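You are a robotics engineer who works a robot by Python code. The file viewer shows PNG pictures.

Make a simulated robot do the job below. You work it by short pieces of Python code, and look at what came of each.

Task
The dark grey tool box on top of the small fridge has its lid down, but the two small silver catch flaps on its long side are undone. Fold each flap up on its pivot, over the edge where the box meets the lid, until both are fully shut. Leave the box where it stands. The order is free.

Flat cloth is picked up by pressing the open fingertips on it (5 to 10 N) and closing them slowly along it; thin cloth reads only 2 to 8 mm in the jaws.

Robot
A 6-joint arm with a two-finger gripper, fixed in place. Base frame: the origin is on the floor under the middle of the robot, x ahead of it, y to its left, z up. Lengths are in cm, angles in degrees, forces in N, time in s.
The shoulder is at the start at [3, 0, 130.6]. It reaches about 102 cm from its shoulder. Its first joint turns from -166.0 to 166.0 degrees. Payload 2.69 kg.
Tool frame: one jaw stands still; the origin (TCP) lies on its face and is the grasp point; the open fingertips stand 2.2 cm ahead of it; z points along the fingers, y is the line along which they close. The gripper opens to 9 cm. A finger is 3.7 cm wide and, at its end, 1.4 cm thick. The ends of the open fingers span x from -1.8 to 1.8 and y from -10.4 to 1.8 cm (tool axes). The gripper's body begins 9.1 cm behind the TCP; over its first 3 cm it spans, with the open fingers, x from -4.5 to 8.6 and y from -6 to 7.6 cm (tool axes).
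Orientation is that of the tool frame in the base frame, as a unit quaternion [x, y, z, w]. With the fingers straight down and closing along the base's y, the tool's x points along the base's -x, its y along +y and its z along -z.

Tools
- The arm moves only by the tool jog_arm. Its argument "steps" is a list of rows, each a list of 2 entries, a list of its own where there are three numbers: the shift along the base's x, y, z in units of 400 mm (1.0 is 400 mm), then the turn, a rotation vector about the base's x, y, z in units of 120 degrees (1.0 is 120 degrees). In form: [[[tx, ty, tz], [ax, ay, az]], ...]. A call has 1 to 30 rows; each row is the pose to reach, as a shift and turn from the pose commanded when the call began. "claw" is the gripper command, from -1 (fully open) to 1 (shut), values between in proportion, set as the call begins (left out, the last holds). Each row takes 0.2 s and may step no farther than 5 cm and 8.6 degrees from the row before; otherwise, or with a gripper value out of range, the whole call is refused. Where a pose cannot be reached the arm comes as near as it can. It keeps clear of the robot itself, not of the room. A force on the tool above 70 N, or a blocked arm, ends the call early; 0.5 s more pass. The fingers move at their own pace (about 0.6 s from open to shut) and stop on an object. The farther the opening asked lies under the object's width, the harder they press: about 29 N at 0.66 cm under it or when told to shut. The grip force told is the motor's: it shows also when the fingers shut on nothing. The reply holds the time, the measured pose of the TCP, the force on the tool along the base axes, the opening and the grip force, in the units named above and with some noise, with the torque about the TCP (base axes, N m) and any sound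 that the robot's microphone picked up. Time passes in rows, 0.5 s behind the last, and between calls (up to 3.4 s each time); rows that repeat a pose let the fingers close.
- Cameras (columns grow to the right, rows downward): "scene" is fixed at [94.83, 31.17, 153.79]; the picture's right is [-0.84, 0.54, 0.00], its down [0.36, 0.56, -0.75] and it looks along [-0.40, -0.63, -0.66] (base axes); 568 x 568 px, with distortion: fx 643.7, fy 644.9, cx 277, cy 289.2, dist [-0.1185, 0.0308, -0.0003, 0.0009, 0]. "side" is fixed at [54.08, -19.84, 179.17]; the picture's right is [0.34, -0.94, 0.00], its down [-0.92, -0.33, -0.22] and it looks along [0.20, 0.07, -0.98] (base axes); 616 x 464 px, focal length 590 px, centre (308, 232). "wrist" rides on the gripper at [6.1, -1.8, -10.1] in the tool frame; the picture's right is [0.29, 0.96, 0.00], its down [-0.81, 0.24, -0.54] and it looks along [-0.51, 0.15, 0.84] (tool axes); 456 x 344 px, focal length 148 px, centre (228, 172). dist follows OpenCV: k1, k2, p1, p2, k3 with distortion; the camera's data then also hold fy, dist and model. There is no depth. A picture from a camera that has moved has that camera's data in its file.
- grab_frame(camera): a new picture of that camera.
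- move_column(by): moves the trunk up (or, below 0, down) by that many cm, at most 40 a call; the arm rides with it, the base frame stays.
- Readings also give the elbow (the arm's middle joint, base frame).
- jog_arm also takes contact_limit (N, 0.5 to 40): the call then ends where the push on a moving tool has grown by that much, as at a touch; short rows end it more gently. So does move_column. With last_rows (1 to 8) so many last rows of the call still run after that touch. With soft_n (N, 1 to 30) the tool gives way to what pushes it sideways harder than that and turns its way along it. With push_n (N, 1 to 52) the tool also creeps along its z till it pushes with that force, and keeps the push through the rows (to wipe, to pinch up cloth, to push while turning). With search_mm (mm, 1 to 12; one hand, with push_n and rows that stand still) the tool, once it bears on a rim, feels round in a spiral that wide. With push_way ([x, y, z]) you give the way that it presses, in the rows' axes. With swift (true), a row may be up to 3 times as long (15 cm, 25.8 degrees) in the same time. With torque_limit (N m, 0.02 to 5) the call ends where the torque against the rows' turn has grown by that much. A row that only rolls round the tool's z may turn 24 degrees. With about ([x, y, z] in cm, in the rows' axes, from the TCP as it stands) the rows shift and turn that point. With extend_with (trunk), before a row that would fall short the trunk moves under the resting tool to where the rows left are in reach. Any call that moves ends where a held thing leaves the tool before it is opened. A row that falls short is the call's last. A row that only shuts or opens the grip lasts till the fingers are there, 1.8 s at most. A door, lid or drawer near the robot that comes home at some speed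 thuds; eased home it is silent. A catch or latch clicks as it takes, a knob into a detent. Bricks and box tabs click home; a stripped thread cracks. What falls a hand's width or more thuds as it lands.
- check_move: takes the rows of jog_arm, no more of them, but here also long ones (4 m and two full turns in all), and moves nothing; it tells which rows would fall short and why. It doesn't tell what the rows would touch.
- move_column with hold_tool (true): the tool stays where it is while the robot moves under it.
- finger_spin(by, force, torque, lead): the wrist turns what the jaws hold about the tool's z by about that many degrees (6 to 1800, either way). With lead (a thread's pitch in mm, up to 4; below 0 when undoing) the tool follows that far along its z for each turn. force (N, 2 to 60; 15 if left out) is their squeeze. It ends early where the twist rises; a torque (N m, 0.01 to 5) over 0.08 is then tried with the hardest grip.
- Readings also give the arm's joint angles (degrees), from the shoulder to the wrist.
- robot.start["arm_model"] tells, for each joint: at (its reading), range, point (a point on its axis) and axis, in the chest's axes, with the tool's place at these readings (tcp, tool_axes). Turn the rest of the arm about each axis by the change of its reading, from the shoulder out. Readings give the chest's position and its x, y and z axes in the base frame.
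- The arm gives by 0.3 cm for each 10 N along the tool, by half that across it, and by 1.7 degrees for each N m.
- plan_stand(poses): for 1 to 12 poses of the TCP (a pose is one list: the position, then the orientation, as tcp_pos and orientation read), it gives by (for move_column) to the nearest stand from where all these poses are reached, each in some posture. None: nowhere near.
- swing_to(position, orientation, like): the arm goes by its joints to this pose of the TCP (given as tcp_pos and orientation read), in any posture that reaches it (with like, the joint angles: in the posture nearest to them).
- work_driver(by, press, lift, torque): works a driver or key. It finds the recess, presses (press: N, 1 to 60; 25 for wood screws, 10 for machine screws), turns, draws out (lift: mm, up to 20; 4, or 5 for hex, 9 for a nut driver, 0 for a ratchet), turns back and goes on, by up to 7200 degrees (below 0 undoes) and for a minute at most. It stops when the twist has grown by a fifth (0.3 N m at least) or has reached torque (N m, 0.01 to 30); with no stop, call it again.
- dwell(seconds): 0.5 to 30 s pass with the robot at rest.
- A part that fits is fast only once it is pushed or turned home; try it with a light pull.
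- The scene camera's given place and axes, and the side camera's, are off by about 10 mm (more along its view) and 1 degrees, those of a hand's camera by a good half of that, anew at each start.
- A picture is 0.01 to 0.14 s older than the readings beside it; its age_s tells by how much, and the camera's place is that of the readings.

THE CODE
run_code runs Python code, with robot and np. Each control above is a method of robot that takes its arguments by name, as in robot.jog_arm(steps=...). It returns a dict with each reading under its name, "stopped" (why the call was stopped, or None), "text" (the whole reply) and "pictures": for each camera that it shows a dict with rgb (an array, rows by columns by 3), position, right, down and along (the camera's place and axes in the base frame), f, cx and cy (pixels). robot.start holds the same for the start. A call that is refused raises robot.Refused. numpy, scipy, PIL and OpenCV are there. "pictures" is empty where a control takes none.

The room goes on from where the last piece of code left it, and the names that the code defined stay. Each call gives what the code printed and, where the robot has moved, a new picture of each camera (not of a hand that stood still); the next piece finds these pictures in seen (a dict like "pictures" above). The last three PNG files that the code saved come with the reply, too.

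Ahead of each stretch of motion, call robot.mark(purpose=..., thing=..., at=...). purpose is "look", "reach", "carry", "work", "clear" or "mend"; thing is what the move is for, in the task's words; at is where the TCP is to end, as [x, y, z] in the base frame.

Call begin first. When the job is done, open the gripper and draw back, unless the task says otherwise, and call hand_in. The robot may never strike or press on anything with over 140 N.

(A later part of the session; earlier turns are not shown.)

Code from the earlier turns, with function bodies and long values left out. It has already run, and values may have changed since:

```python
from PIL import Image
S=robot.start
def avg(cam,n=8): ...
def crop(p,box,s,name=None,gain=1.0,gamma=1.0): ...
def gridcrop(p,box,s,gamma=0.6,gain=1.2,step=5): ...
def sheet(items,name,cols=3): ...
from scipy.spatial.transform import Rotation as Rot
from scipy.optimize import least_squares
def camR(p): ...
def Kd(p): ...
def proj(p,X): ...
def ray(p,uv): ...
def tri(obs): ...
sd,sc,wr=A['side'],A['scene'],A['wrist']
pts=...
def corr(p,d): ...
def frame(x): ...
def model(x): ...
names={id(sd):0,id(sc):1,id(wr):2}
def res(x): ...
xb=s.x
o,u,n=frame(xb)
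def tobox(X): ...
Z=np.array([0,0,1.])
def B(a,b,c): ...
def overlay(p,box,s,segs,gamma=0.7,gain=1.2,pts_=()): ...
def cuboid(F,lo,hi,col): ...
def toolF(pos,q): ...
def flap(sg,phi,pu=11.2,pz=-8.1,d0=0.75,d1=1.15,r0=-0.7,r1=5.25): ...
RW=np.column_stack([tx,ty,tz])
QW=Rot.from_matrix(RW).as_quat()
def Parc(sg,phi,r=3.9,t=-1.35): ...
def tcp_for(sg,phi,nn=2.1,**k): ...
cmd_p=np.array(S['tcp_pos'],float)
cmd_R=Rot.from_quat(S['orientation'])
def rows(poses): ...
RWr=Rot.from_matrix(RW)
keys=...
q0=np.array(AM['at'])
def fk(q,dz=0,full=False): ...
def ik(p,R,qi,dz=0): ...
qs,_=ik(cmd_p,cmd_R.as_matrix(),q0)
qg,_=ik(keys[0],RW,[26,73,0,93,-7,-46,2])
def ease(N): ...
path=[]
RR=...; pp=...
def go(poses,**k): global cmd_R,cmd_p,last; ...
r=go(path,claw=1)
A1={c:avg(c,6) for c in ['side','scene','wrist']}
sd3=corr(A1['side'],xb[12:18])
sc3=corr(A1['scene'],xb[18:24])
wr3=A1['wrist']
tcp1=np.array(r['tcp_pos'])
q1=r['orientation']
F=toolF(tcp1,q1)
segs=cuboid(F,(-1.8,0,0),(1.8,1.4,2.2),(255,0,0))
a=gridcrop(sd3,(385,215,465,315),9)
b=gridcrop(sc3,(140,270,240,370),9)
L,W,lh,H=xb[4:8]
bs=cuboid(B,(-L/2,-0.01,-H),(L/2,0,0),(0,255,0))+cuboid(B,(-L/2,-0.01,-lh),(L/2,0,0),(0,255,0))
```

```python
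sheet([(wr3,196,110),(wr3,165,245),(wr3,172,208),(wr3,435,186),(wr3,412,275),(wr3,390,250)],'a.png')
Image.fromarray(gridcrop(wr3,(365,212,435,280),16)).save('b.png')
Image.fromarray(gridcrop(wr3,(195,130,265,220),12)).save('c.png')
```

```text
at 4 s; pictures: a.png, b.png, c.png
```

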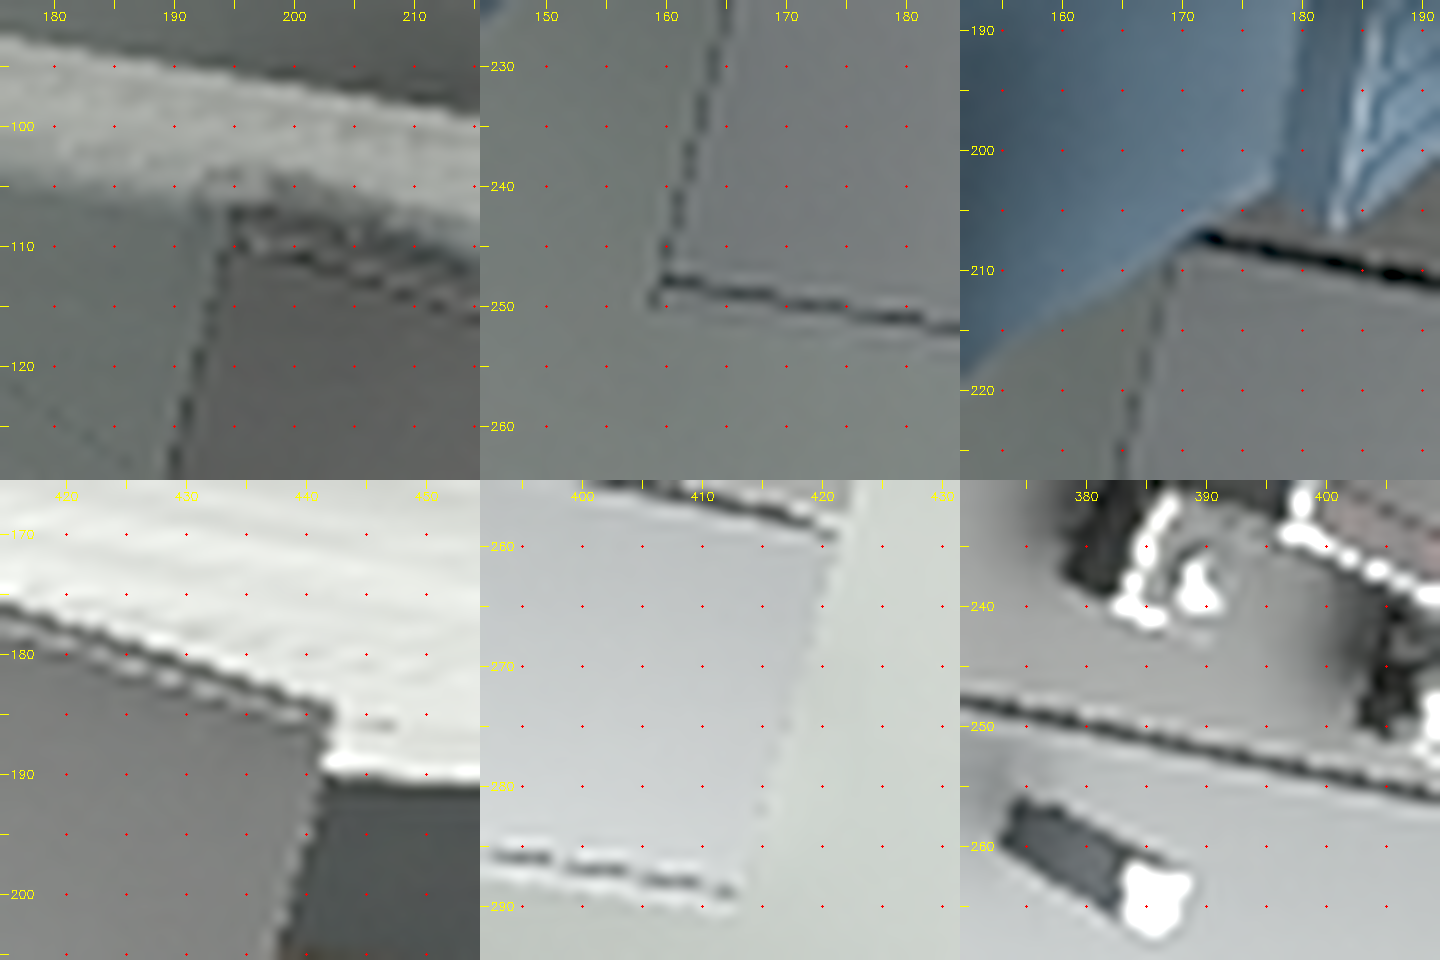

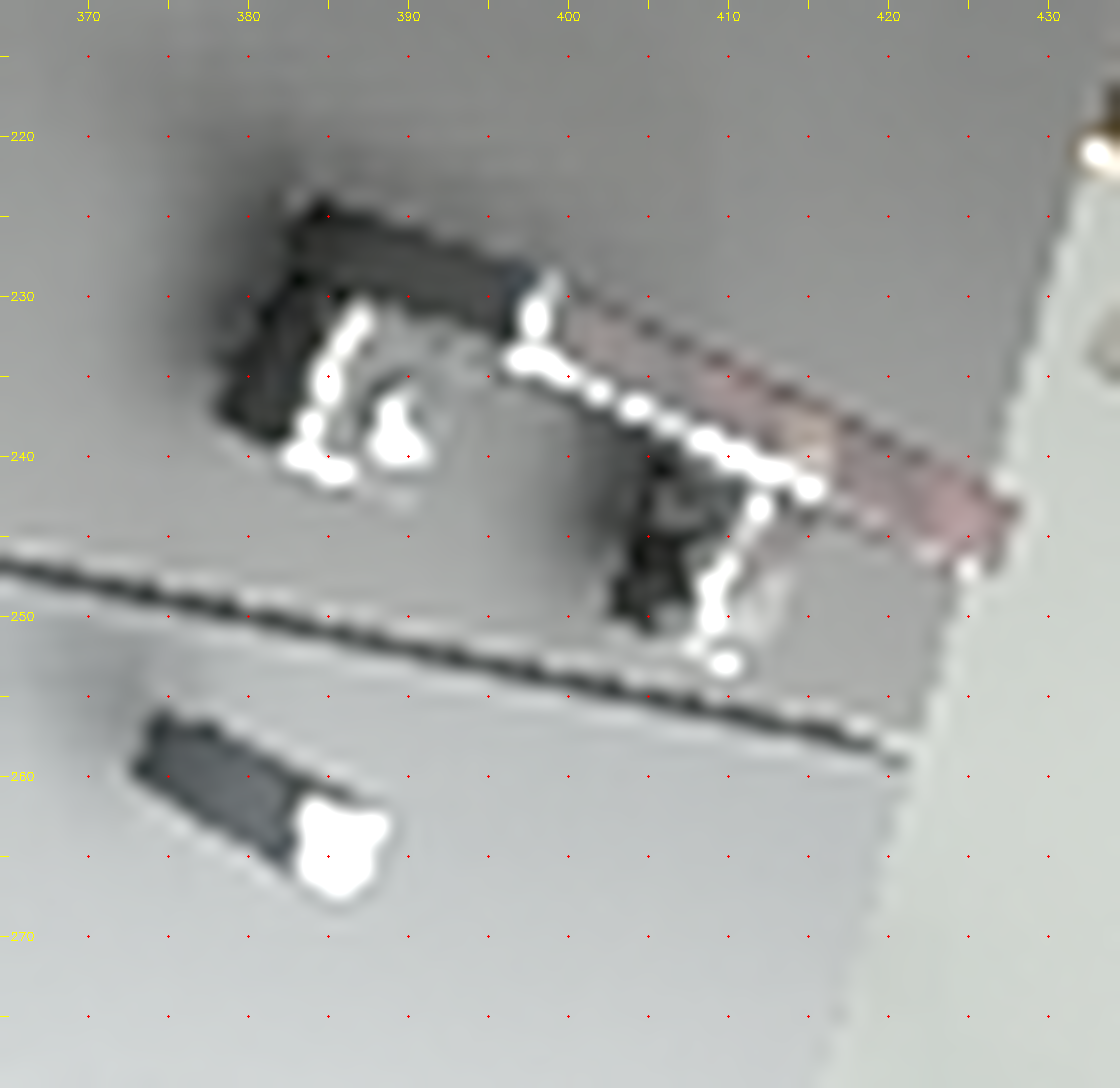

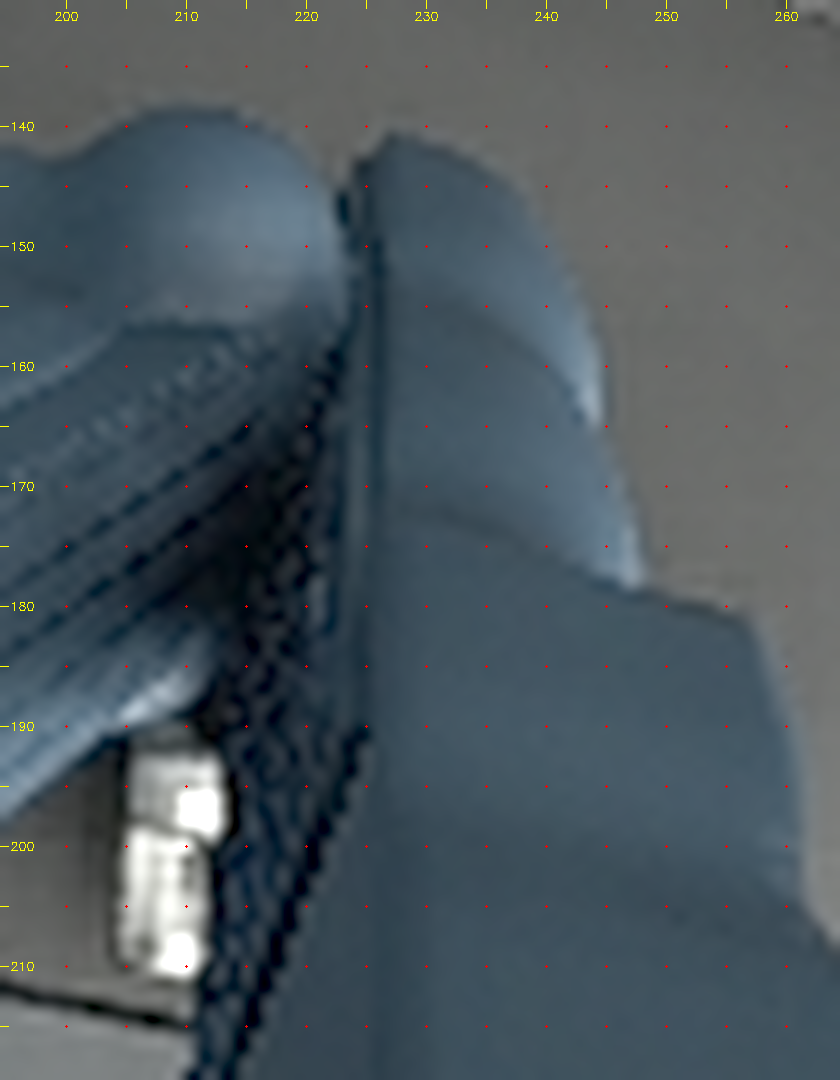

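```python
def corrw(p,d):   # correction in the camera's own axes
    M=camR(p).T; return corr(p,np.r_[M@d[:3],M@d[3:6]])
F0=toolF(S['tcp_pos'],S['orientation']); F1=toolF(tcp1,QW)
def model2(x):
    M=model(x); o_,u_,n_=frame(x); L,W,lh,H=x[4:8]
    M['botL']=o_+u_*L/2-H*Z
    M['tipTop1']=F1(-1.65,0,2.2);M['tipBot1']=F1(1.65,0,2.2);M['tipTop0']=F0(-1.65,0,2.2);M['tipBot0']=F0(1.65,0,2.2)
    return M
obs=[]
for k in model(xb):
    for p,uv in pts[k]: obs.append((k,names[id(p)],uv,1.0 if k=='handleR' else 0.6))
obs+=[('botR',3,(195,106.5),.7),('lidTR',3,(159,250.3),.6),('lidBR',3,(169.7,207.2),.7),('botL',3,(442.7,184.7),.6),('lidBL',3,(421.7,259.3),.6),('lidTL',3,(413.3,290.3),.6),
 ('tipTop1',0,(430,272),1.2),('tipTop1',1,(174,320),1.5),('tipBot1',1,(188.5,335),2.5),('tipBot1',3,(224.5,142),1.5),('tipTop0',1,(346.3,114.3),1.5),('tipBot0',1,(367.5,108.5),2.5)]
def cams2(x): return [corr(sd,x[12:18]),corr(sc,x[18:24]),corrw(wr,x[24:30]),corrw(corr(wr3,x[30:36]),x[24:30])]
def res2(x):
    M=model2(x);cs=cams2(x);r=[]
    for k,i,uv,w in obs: r+=list((proj(cs[i],M[k])[0]-uv)/w)
    r+=list(x[12:15]/0.7)+list(x[15:18]/0.6)+list(x[18:21]/0.7)+list(x[21:24]/0.6)+list(x[24:27]/0.4)+list(x[27:30]/0.35)+list(x[30:33]/0.08)+list(x[33:36]/0.15)
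    return np.array(r)
s=least_squares(res2,np.r_[xb[:24],np.zeros(12)]); x2=s.x
print(x2[:12]);print(x2[12:].reshape(4,6));print(s.fun)
print(np.sqrt(np.diag(np.linalg.inv(s.jac.T@s.jac)))[:12])
C3=cams2(x2); o,u,n=frame(x2)
ex={'flapL_out':[(3,(426.5,247))],'flapL_in':[(3,(397,234))],'pegL':[(3,(385.5,266.5))]}
for k in ['flapL_out','flapL_in','flapR_out','flapR_in','pegL','pegR']:
    X,e=tri([(C3[names[id(p)]],uv) for p,uv in pts[k]]+[(C3[i],uv) for i,uv in ex.get(k,[])]);print(k,X,tobox(X),e)
def onplane(p,uv,nn):
    v=ray(p,uv);t=(nn-(p['position']-o)@n)/(v@n);return tobox(p['position']+t*v)
for nm,uv,nn in [('bar in bottom',(399,228.5),2.1),('bar in top',(397,234),2.1),('bar out bottom',(428,242.5),2.1),('bar out top',(426.5,247.5),2.1),('pivot',(389,238.3),1.15),('boss top in',(383,240.5),1.0),('boss top out',(390,243),1.0),('nose tip',(409.7,253),1.0),('nose tip2',(413,253),1.0),('peg a',(383,261),1.5),('peg b',(388,267.5),1.5),('R out bottom',(205.5,191.5),2.1),('R out top',(205,199),2.1),('R nose',(208,211),1.0)]:
    print(nm,onplane(C3[3],uv,nn))
print(tobox(tcp1),tobox(F1(-1.8,0,2.2)))
X,e=tri([(C3[0],(428.5,285.5)),(C3[1],(186.5,308))]);print('thumb ball',RW.T@(X-tcp1),e)
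```

```text
[ 80.9  -17.76 102.75 -20.2   40.17  20.04   5.48  17.84   3.45   1.2    4.41   7.08]
[[-0.39 -0.04 -0.58  0.76  0.13 -0.34]
 [-0.37  0.01 -0.92 -0.82  0.94  0.63]
 [ 0.75  0.22  0.04  0.02  0.22  0.12]
 [ 0.02  0.   -0.03  0.07  0.07 -0.05]]
[-0.24  0.34 -0.23 -0.31 -0.69  1.29  0.54  1.13 -0.18  1.45 -0.75 -1.52  0.33 -1.39  0.14 -0.02 -0.11 -0.08 -0.22 -0.14  0.13  0.37 -0.2   0.02
  1.69 -0.65  0.31  0.55 -0.29  0.31  0.35 -0.43  0.58 -0.37  0.11  0.12  0.09  0.39 -0.22 -0.45  0.06  0.28 -0.35  0.19  0.12 -0.54  0.57  0.27
  0.32 -1.3  -1.1   0.74 -0.13 -0.05  0.02 -0.28 -0.36 -0.91  0.88 -0.07 -0.15  0.39 -0.64  0.36 -0.56 -0.06 -0.83  1.27  0.22 -0.56 -0.53  0.02
 -1.32 -1.37  1.57  1.06  1.87  0.54  0.09  0.05  0.62  0.35  0.23  0.03 -0.34  0.45  0.46 -0.32]
[0.13 0.12 0.12 0.22 0.18 0.13 0.07 0.12 0.05 0.05 0.09 0.11]
flapL_out [84.61 -1.75 94.83] [16.3   2.05 -7.92] [array([ 0.2, -0. ]), array([-0.2,  0.1]), array([0.6, 0.3])]
flapL_in [82.61 -7.17 93.94] [10.53  2.06 -8.81] [array([ 0.3, -0.1]), array([-0.1, -0. ]), array([0.6, 0.2])]
flapR_out [ 73.37 -32.26  94.91] [-16.21   2.06  -7.83] [array([-0.3,  0.2]), array([-0.3, -0.1])]
flapR_in [ 75.31 -26.95  93.82] [-10.56   2.07  -8.93] [array([ 0.1, -0.1]), array([0.2, 0. ])]
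pegL [83.45 -6.71 98.95] [11.24  1.42 -3.79] [array([-0.1, -0.1]), array([-0.7, -0.7]), array([0.9, 0. ])]
pegR [ 75.74 -27.57  98.92] [-10.99   1.46  -3.83] [array([0.5, 0.3]), array([-0.5, -0.1]), array([ 0.4, -0.1])]
bar in bottom [10.42  2.1  -9.62]
bar in top [10.35  2.1  -8.82]
bar out bottom [16.1   2.1  -8.63]
bar out top [16.09  2.1  -7.88]
pivot [10.77  1.15 -7.78]
boss top in [10.09  1.   -7.25]
boss top out [11.42  1.   -7.11]
nose tip [15.47  1.   -6.26]
nose tip2 [16.08  1.   -6.36]
peg a [10.27  1.5  -4.51]
peg b [11.44  1.5  -3.72]
R out bottom [-16.48   2.1   -8.64]
R out top [-16.33   2.1   -7.82]
R nose [-15.58   1.    -6.24]
[-15.98   6.55 -11.36] [-15.98   3.74 -10.9 ]
thumb ball [-1.49 -1.    0.06] [array([ 0.1, -0.1]), array([0.1, 0. ])]
at 4 s; pictures: none, as the robot has not moved
```

```python
PU,PZ,TB=11.0,-7.8,-1.73
fp=[]
for z_,th in [(2.2,0.6),(2.0,0.9),(1.7,1.2),(1.3,1.4),(1.0,1.45),(0.7,1.5),(0.45,1.5),(0.2,1.5),(0,1.5)]:
    for a in np.linspace(0,np.pi,25):
        fp.append([1.75*np.sign(np.cos(a))*abs(np.cos(a))**0.7,th*np.sin(a)**0.7 if np.sin(a)>0 else 0,z_])
fp=np.array(fp); fb=fp@RW.T@np.array([u,n,Z]).T
def tcp_arc(sg,phi,NT=3.4,r=3.8):
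    c,s_=np.cos(np.radians(phi)),np.sin(np.radians(phi))
    m=fb[fb[:,1]+NT<2.12]; d=np.array([-sg*s_,0,c]); sc_=m@d
    w=np.exp((sc_-sc_.max())/0.08); sp=(m*w[:,None]).sum(0)/w.sum(); sp=sp+d*(sc_.max()-sp@d)
    a,z_=sg*(PU+r*c-TB*s_),PZ+r*s_+TB*c
    return np.array([a-sp[0],NT,z_-sp[2]])
for ph in range(0,101,10): print(ph,tcp_arc(-1,ph),tcp_arc(1,ph))
X,e=tri([(C3[2],(62,120)),(C3[1],(305,68))]);print('open thumb',cmd_R.inv().apply([0,0,0]),Rot.from_quat(S['orientation']).inv().apply(X-np.array(S['tcp_pos'])),e)
off=cmd_p-tcp1; print('cmd - measured',off)
here=tobox(cmd_p); st=tcp_arc(-1,0)
wp=[here+(st-here)*np.array([f,f,f*f]) for f in (0.12,0.3,0.5,0.7,0.86,0.96)]
wp+=[tcp_arc(-1,ph) for ph in (2,7,12,17,22,27,32,37,42,47,52,57,62,66,70,73,76,78)]
print(np.array(wp))
path=[(B(*w),RWr) for w in wp]
print(robot.check_move(steps=rows(path))['text'])
robot.mark(purpose='work',thing='right catch flap of the tool box',at=path[-1][0].tolist())
r=go(path,contact_limit=7)
```

```text
0 [-15.18   3.4  -10.7 ] [ 14.42   3.4  -10.7 ]
10 [-15.65   3.4   -9.97] [ 14.86   3.4  -10.04]
20 [-15.96   3.4   -9.2 ] [15.09  3.4  -9.32]
30 [-16.1    3.4   -8.41] [15.14  3.4  -8.57]
40 [-16.07   3.4   -7.63] [15.03  3.4  -7.84]
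50 [-15.91   3.4   -6.87] [14.79  3.4  -7.14]
60 [-15.63   3.4   -6.12] [14.44  3.4  -6.47]
70 [-15.21   3.4   -5.36] [13.97  3.4  -5.86]
80 [-14.73   3.4   -4.67] [13.41  3.4  -5.28]
90 [-14.12   3.4   -4.06] [12.73  3.4  -4.75]
100 [-13.44   3.4   -3.5 ] [11.98  3.4  -3.77]
open thumb [0. 0. 0.] [  0.07 -11.9    0.51] [array([-6.9,  1.8]), array([1.5, 2.3])]
cmd - measured [ 0.03 -0.24 -0.01]
[[-16.07   6.07 -11.36]
 [-15.89   5.53 -11.31]
 [-15.69   4.92 -11.2 ]
 [-15.48   4.31 -11.04]
 [-15.32   3.83 -10.87]
 [-15.22   3.52 -10.75]
 [-15.28   3.4  -10.55]
 [-15.52   3.4  -10.19]
 [-15.73   3.4   -9.82]
 [-15.89   3.4   -9.43]
 [-16.     3.4   -9.04]
 [-16.08   3.4   -8.65]
 [-16.11   3.4   -8.25]
 [-16.1    3.4   -7.86]
 [-16.05   3.4   -7.48]
 [-15.98   3.4   -7.1 ]
 [-15.87   3.4   -6.72]
 [-15.73   3.4   -6.35]
 [-15.56   3.4   -5.97]
 [-15.39   3.4   -5.66]
 [-15.21   3.4   -5.36]
 [-15.07   3.4   -5.15]
 [-14.94   3.4   -4.94]
 [-14.83   3.4   -4.8 ]]
every row is in reach
time: 9.6
tcp_pos: [72.63, -30.39, 98.2]
orientation: [0.154, 0.852, -0.091, 0.492]
contact_force: [-0.9, -0.8, -0.5]
moment: [-0.05, -0.01, 0.03]
grip_width: 0.02
grasp_force: 21.1
joint angles: [24.7, 65.0, 0.0, 95.1, -5.6, -40.4, 1.9]
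elbow: [37.77, -16.21, 144.4]
joints allow a turn about the tool's z of: [170.0, -170.0]
trunk travel left (down, up): [-37.5, 16.5]
chest position: [0.35, -0.2, 130.62]
chest axes: [[1.0, 0.0, -0.0036], [0.0, 1.0, 0.0016], [0.0036, -0.0016, 1.0]]
box coords [-14.71   3.4   -4.55] F(u,n,z) [-1.06  0.57 -0.5 ]
at 10 s; pictures: scene, wrist, side
```

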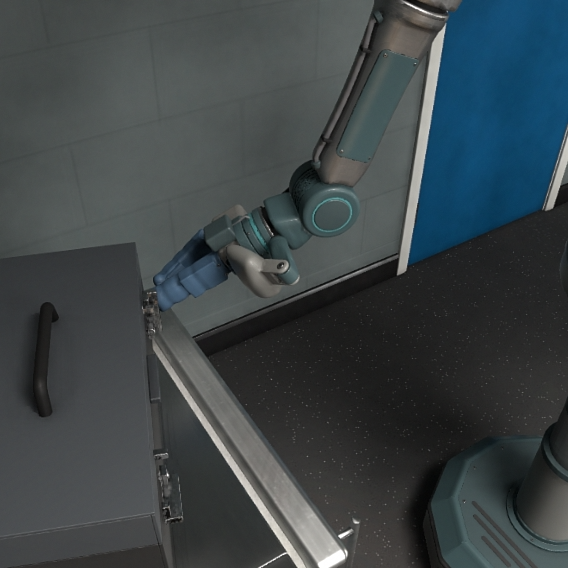

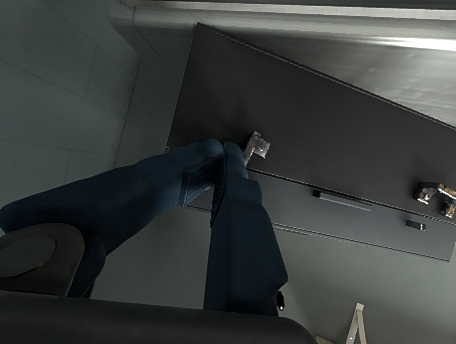

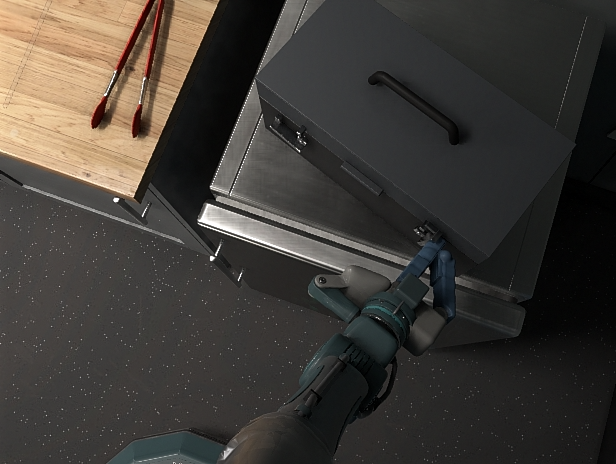

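```python
def flap(sg,phi):
    c,s_=np.cos(np.radians(phi)),np.sin(np.radians(phi))
    G=lambda r,t,b:B(sg*(PU+r*c-t*s_),b,PZ+r*s_+t*c)
    S_=cuboid(G,(-0.62,-1.73,0.3),(5.16,-0.96,2.07),(255,0,0))+cuboid(G,(4.45,-0.96,0.3),(5.16,0.65,1.0),(0,255,0))
    S_+=cuboid(lambda a,b,c:B(sg*a,b,c),(PU-0.35,0,-4.5),(PU+0.35,1.45,-3.8),(0,255,255))
    return S_
def look(sg,phi):
    global A2,cs
    A2={c:avg(c,6) for c in ['side','scene','wrist']}
    cs=[corr(A2['side'],x2[12:18]),corr(A2['scene'],x2[18:24]),corrw(A2['wrist'],x2[24:30])]
    top=[];bot=[]
    for p,h in zip(cs,(25,40,50)):
        c=np.round(proj(p,B(sg*12.3,1,-5.5))[0]).astype(int); H_,W_=p['rgb'].shape[:2]
        c=np.clip(c,h,[W_-h,H_-h]); box=(c[0]-h,c[1]-h,c[0]+h,c[1]+h); s_=600/(2*h)
        top.append(crop(p,box,s_,gamma=0.6,gain=1.25)); bot.append(overlay(p,box,s_,flap(sg,phi),gamma=0.6,gain=1.25))
    Image.fromarray(np.vstack([np.hstack(top),np.hstack(bot)])).save('a.png')
look(-1,78)
```

```text
at 10 s; pictures: a.png
```

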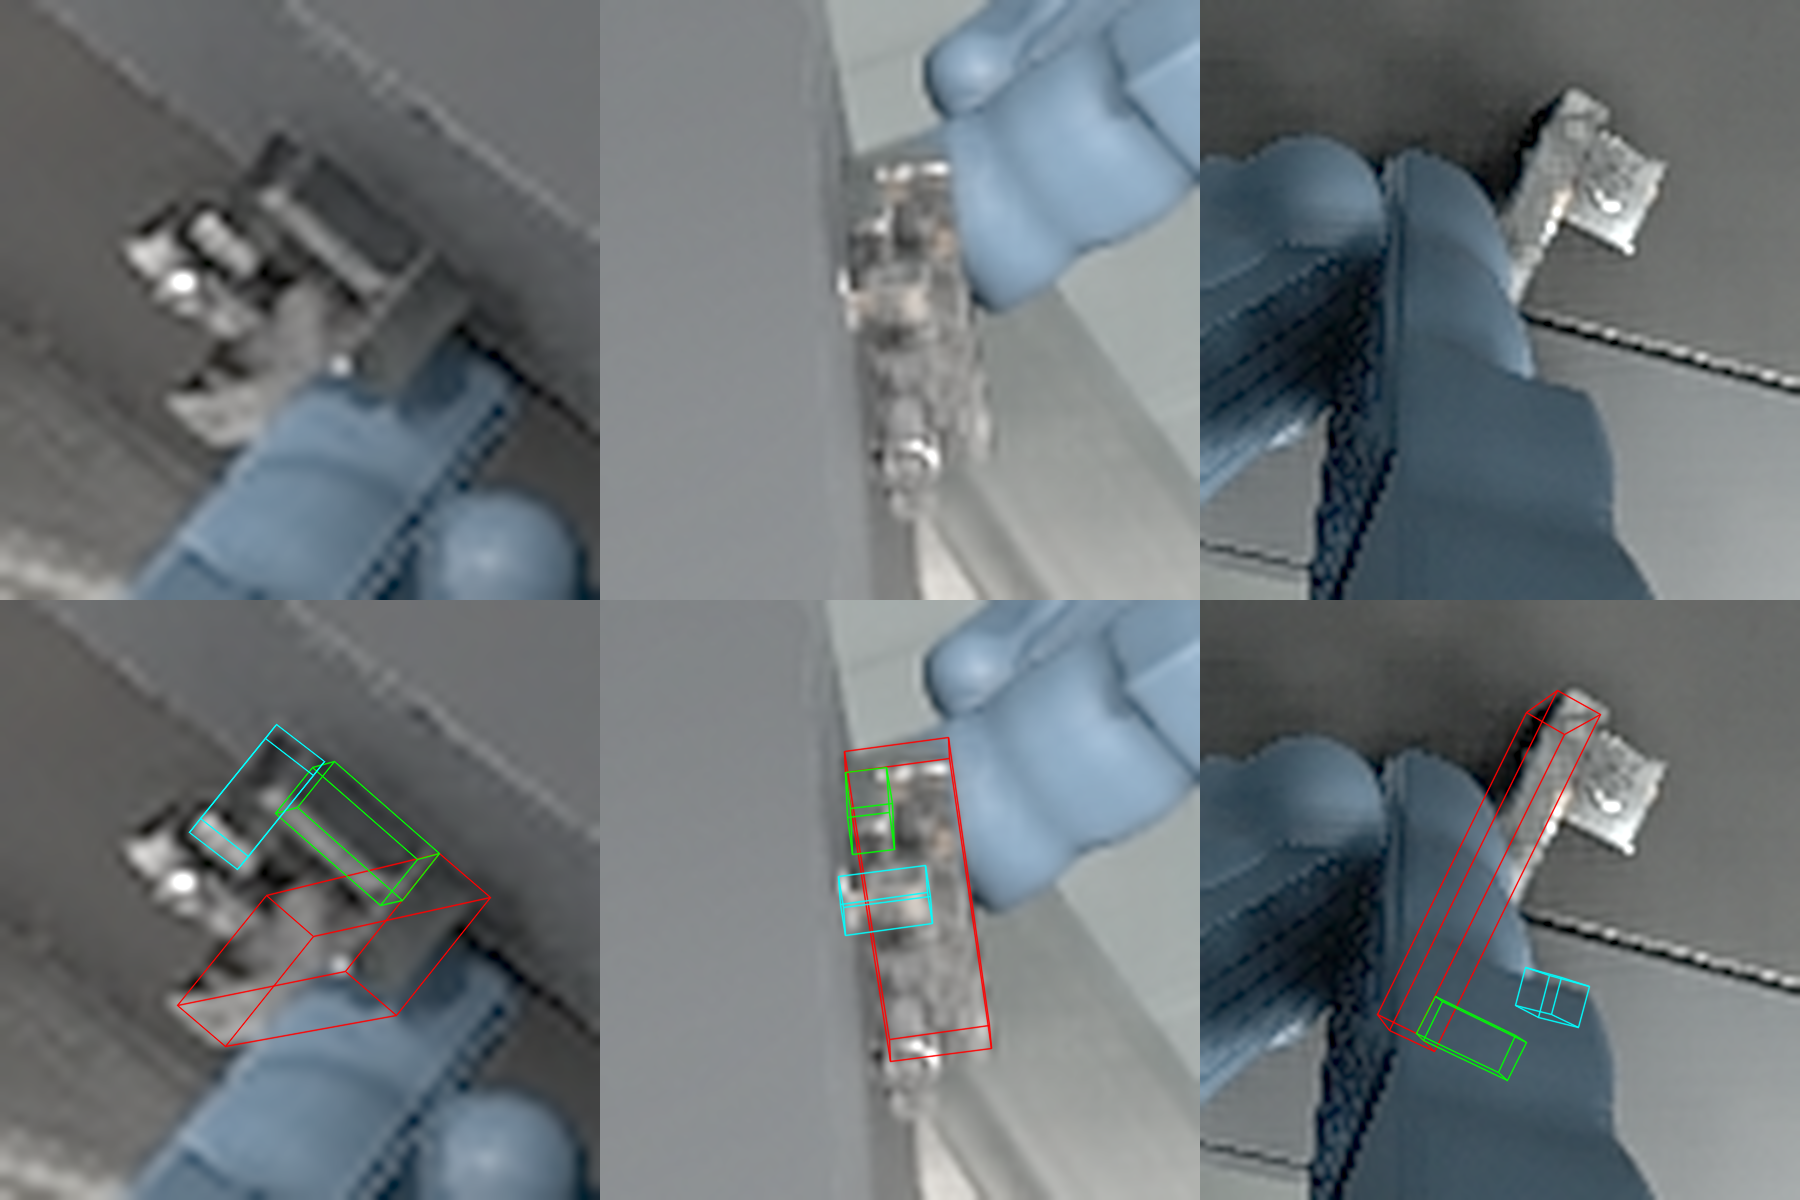

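```python
here=tobox(cmd_p)
N=24; end=np.array([-13.15,3.4,-4.3])
path=[(B(*(here+(end-here)*(i+1)/N)),RWr) for i in range(N)]
robot.mark(purpose='work',thing='right catch flap of the tool box',at=B(-14.05,3.4,-4.45).tolist())
r=go(path,contact_limit=3.5)
look(-1,90)
```

```text
time: 12.3
tcp_pos: [72.71, -29.88, 98.33]
orientation: [0.153, 0.852, -0.09, 0.492]
contact_force: [0.3, -0.3, -0.1]
moment: [-0.02, -0.04, 0.04]
grip_width: 0.02
grasp_force: 21.5
joint angles: [24.2, 64.8, 0.0, 95.4, -4.9, -40.5, 1.7]
elbow: [38.18, -15.71, 144.41]
joints allow a turn about the tool's z of: [170.0, -170.0]
trunk travel left (down, up): [-37.5, 16.5]
chest position: [0.35, -0.19, 130.62]
chest axes: [[1.0, 0.0002, -0.0036], [-0.0002, 1.0, 0.0016], [0.0036, -0.0016, 1.0]]
stopped in row 11: the force on the tool changed by as much as was asked; the commanded pose now lies on the row's line, as far along as the tool got
box coords [-14.21   3.5   -4.42] F(u,n,z) [-0.18 -0.39 -0.1 ]
at 12 s; pictures: scene, wrist, side, a.png
```

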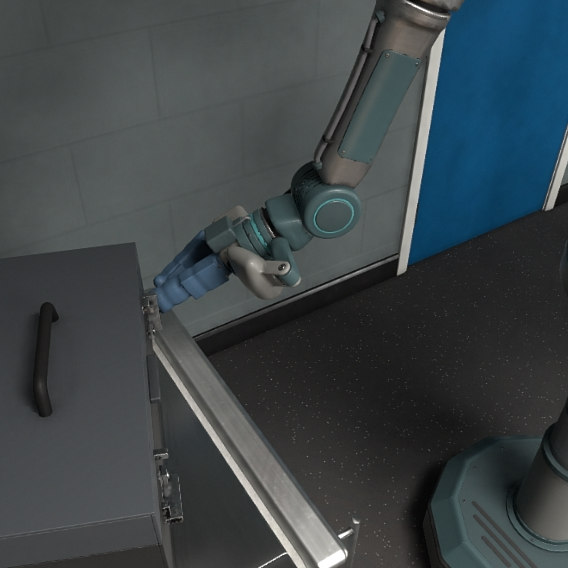

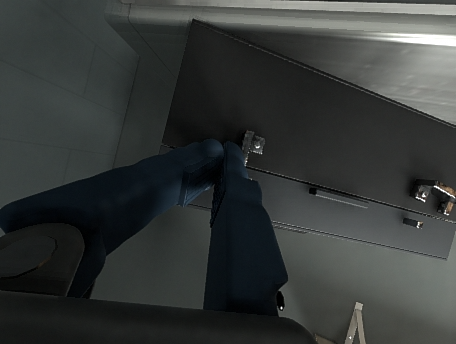

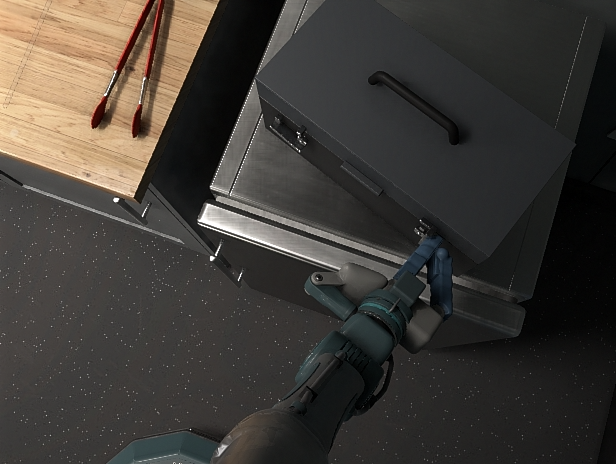

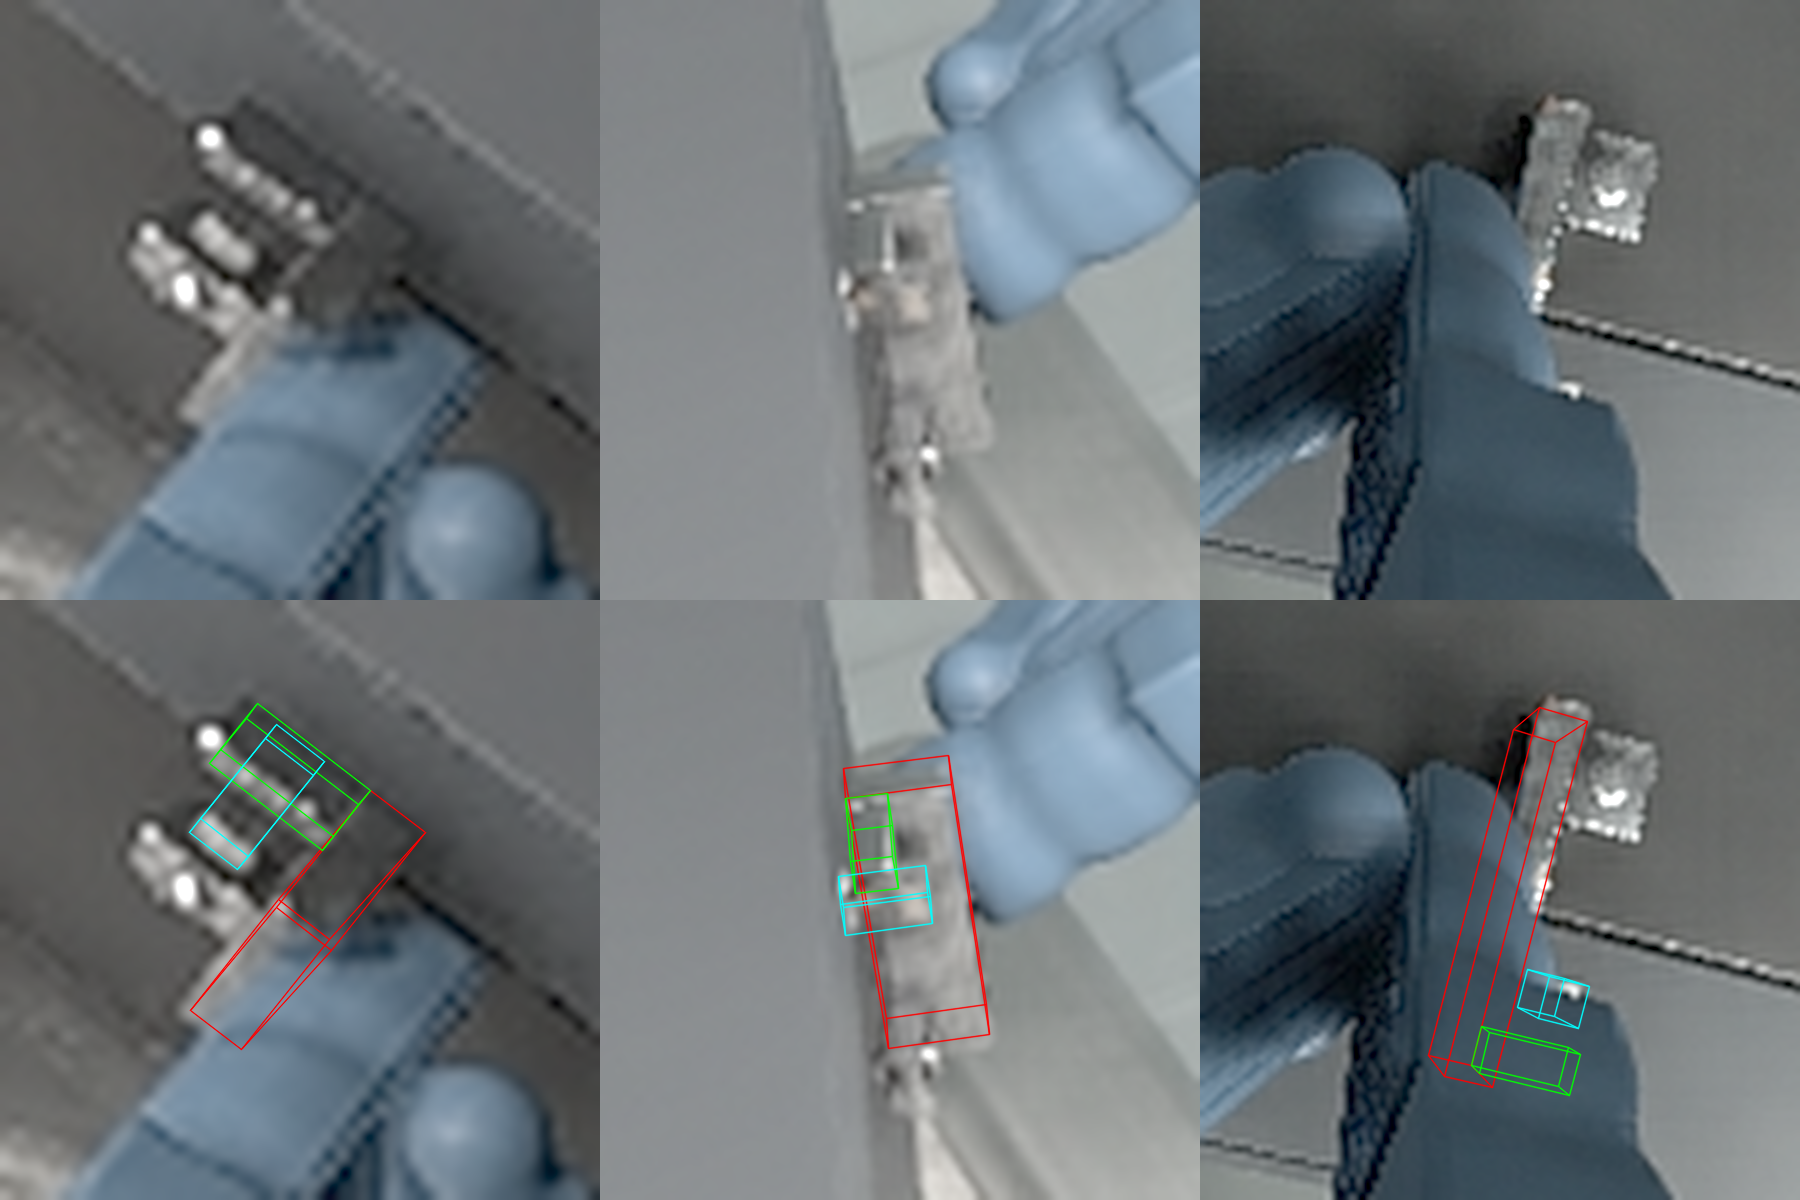

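```python
print('counter corner',tri([(C3[0],(135,197)),(C3[2],(319,209))]))
from scipy.interpolate import CubicSpline
# the commanded pose lies on the last row's line
here0=here; d_=(end-here0)/np.linalg.norm(end-here0); m_=tobox(np.array(r['tcp_pos']))
cb=here0+d_*((m_-here0)@d_); cmd_p=B(*cb); cmd_R=RWr; print(cb)
def bez(Pc,t):
    Pc=np.array(Pc,float)
    while len(Pc)>1: Pc=Pc[:-1]*(1-t)+Pc[1:]*t
    return Pc[0]
goal=np.array([14.6,6.2,-11.3])
lead=[cb+[-0.25,0.35,0],cb+[-0.5,1.2,0],cb+[-0.5,2.3,-0.1]]
Pc=[lead[-1],lead[-1]+[1,4,-0.5],goal+[-3,4,0],goal]
ts=np.array([0.07,0.16,0.26,0.36,0.46,0.56,0.66,0.76,0.85,0.93,0.98,1])
wp=lead+[bez(Pc,t) for t in ts]
print(np.array(wp),np.linalg.norm(np.diff(wp,axis=0),axis=1))
path=[(B(*w),RWr) for w in wp]
print(robot.check_move(steps=rows(path))['text'])
```

```text
counter corner (array([69.06, 16.55, 86.41]), [array([ 0.9, -0.5]), array([ 0.5, -0.1])])
[-14.15   3.4   -4.6 ]
[[-14.4    3.75  -4.6 ]
 [-14.65   4.6   -4.6 ]
 [-14.65   5.7   -4.7 ]
 [-14.1    6.49  -4.88]
 [-12.5    7.35  -5.32]
 [ -9.77   8.09  -6.02]
 [ -6.31   8.61  -6.87]
 [ -2.4    8.9   -7.81]
 [  1.68   8.95  -8.75]
 [  5.65   8.76  -9.64]
 [  9.24   8.32 -10.41]
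 [ 11.9    7.7  -10.93]
 [ 13.66   6.97 -11.21]
 [ 14.39   6.43 -11.29]
 [ 14.6    6.2  -11.3 ]] [0.89 1.1  0.98 1.87 2.91 3.6  4.03 4.19 4.08 3.69 2.79 1.92 0.92 0.31]
every row is in reach
at 12 s; pictures: scene, wrist, side
```

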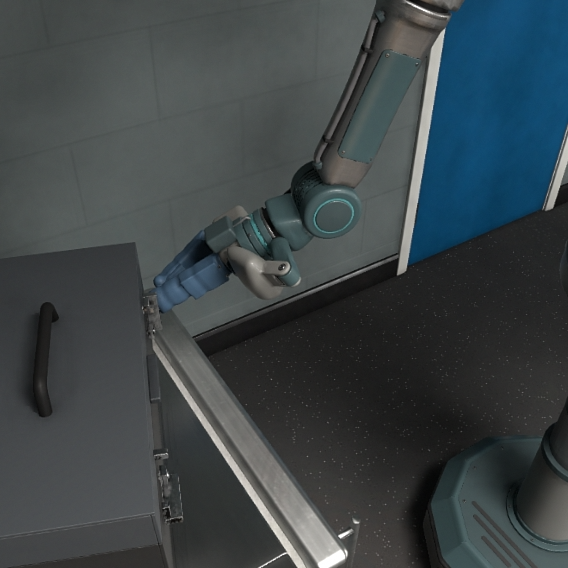

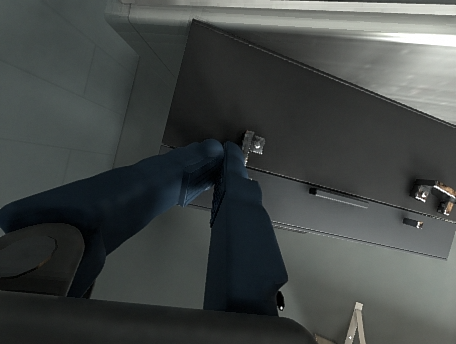

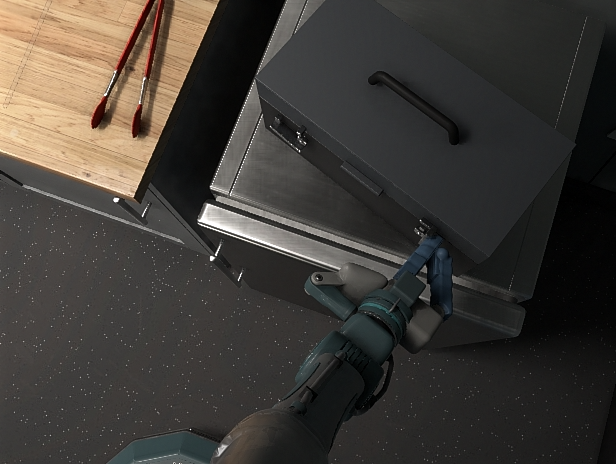

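```python
robot.mark(purpose='reach',thing='left catch flap of the tool box',at=path[-1][0].tolist())
r=go(path,claw=-1)
look(-1,90)
tcp2=np.array(r['tcp_pos']);F=toolF(tcp2,r['orientation'])
segs=cuboid(F,(-1.8,0,0),(1.8,1.4,2.2),(255,0,0))+flap(1,10)
a=overlay(cs[0],(230,100,360,230),6,segs); b=overlay(cs[1],(140,390,270,520),6,segs)
Image.fromarray(np.hstack([a,b])).save('b.png')
a=gridcrop(cs[0],(230,100,360,230),6); b=gridcrop(cs[1],(140,390,270,520),6)
Image.fromarray(np.hstack([a,b])).save('c.png')
```

```text
time: 16.3
tcp_pos: [80.02, -1.87, 91.59]
orientation: [0.153, 0.853, -0.09, 0.491]
contact_force: [-0.3, -0.5, -0.8]
moment: [0.02, 0.01, -0.01]
grip_width: 8.98
grasp_force: 0.1
joint angles: [-5.2, 75.0, 0.0, 83.7, 34.5, -41.6, -13.7]
elbow: [42.92, 3.85, 137.38]
joints allow a turn about the tool's z of: [180.0, -160.0]
trunk travel left (down, up): [-37.5, 16.5]
chest position: [0.48, -0.06, 130.54]
chest axes: [[1.0, 0.0, -0.0041], [0.0, 1.0, -0.0002], [0.0041, 0.0002, 1.0]]
box coords [ 14.6    6.31 -11.16] F(u,n,z) [-0.57  0.11 -0.8 ]
at 16 s; pictures: scene, wrist, side, a.png, b.png, c.png
```

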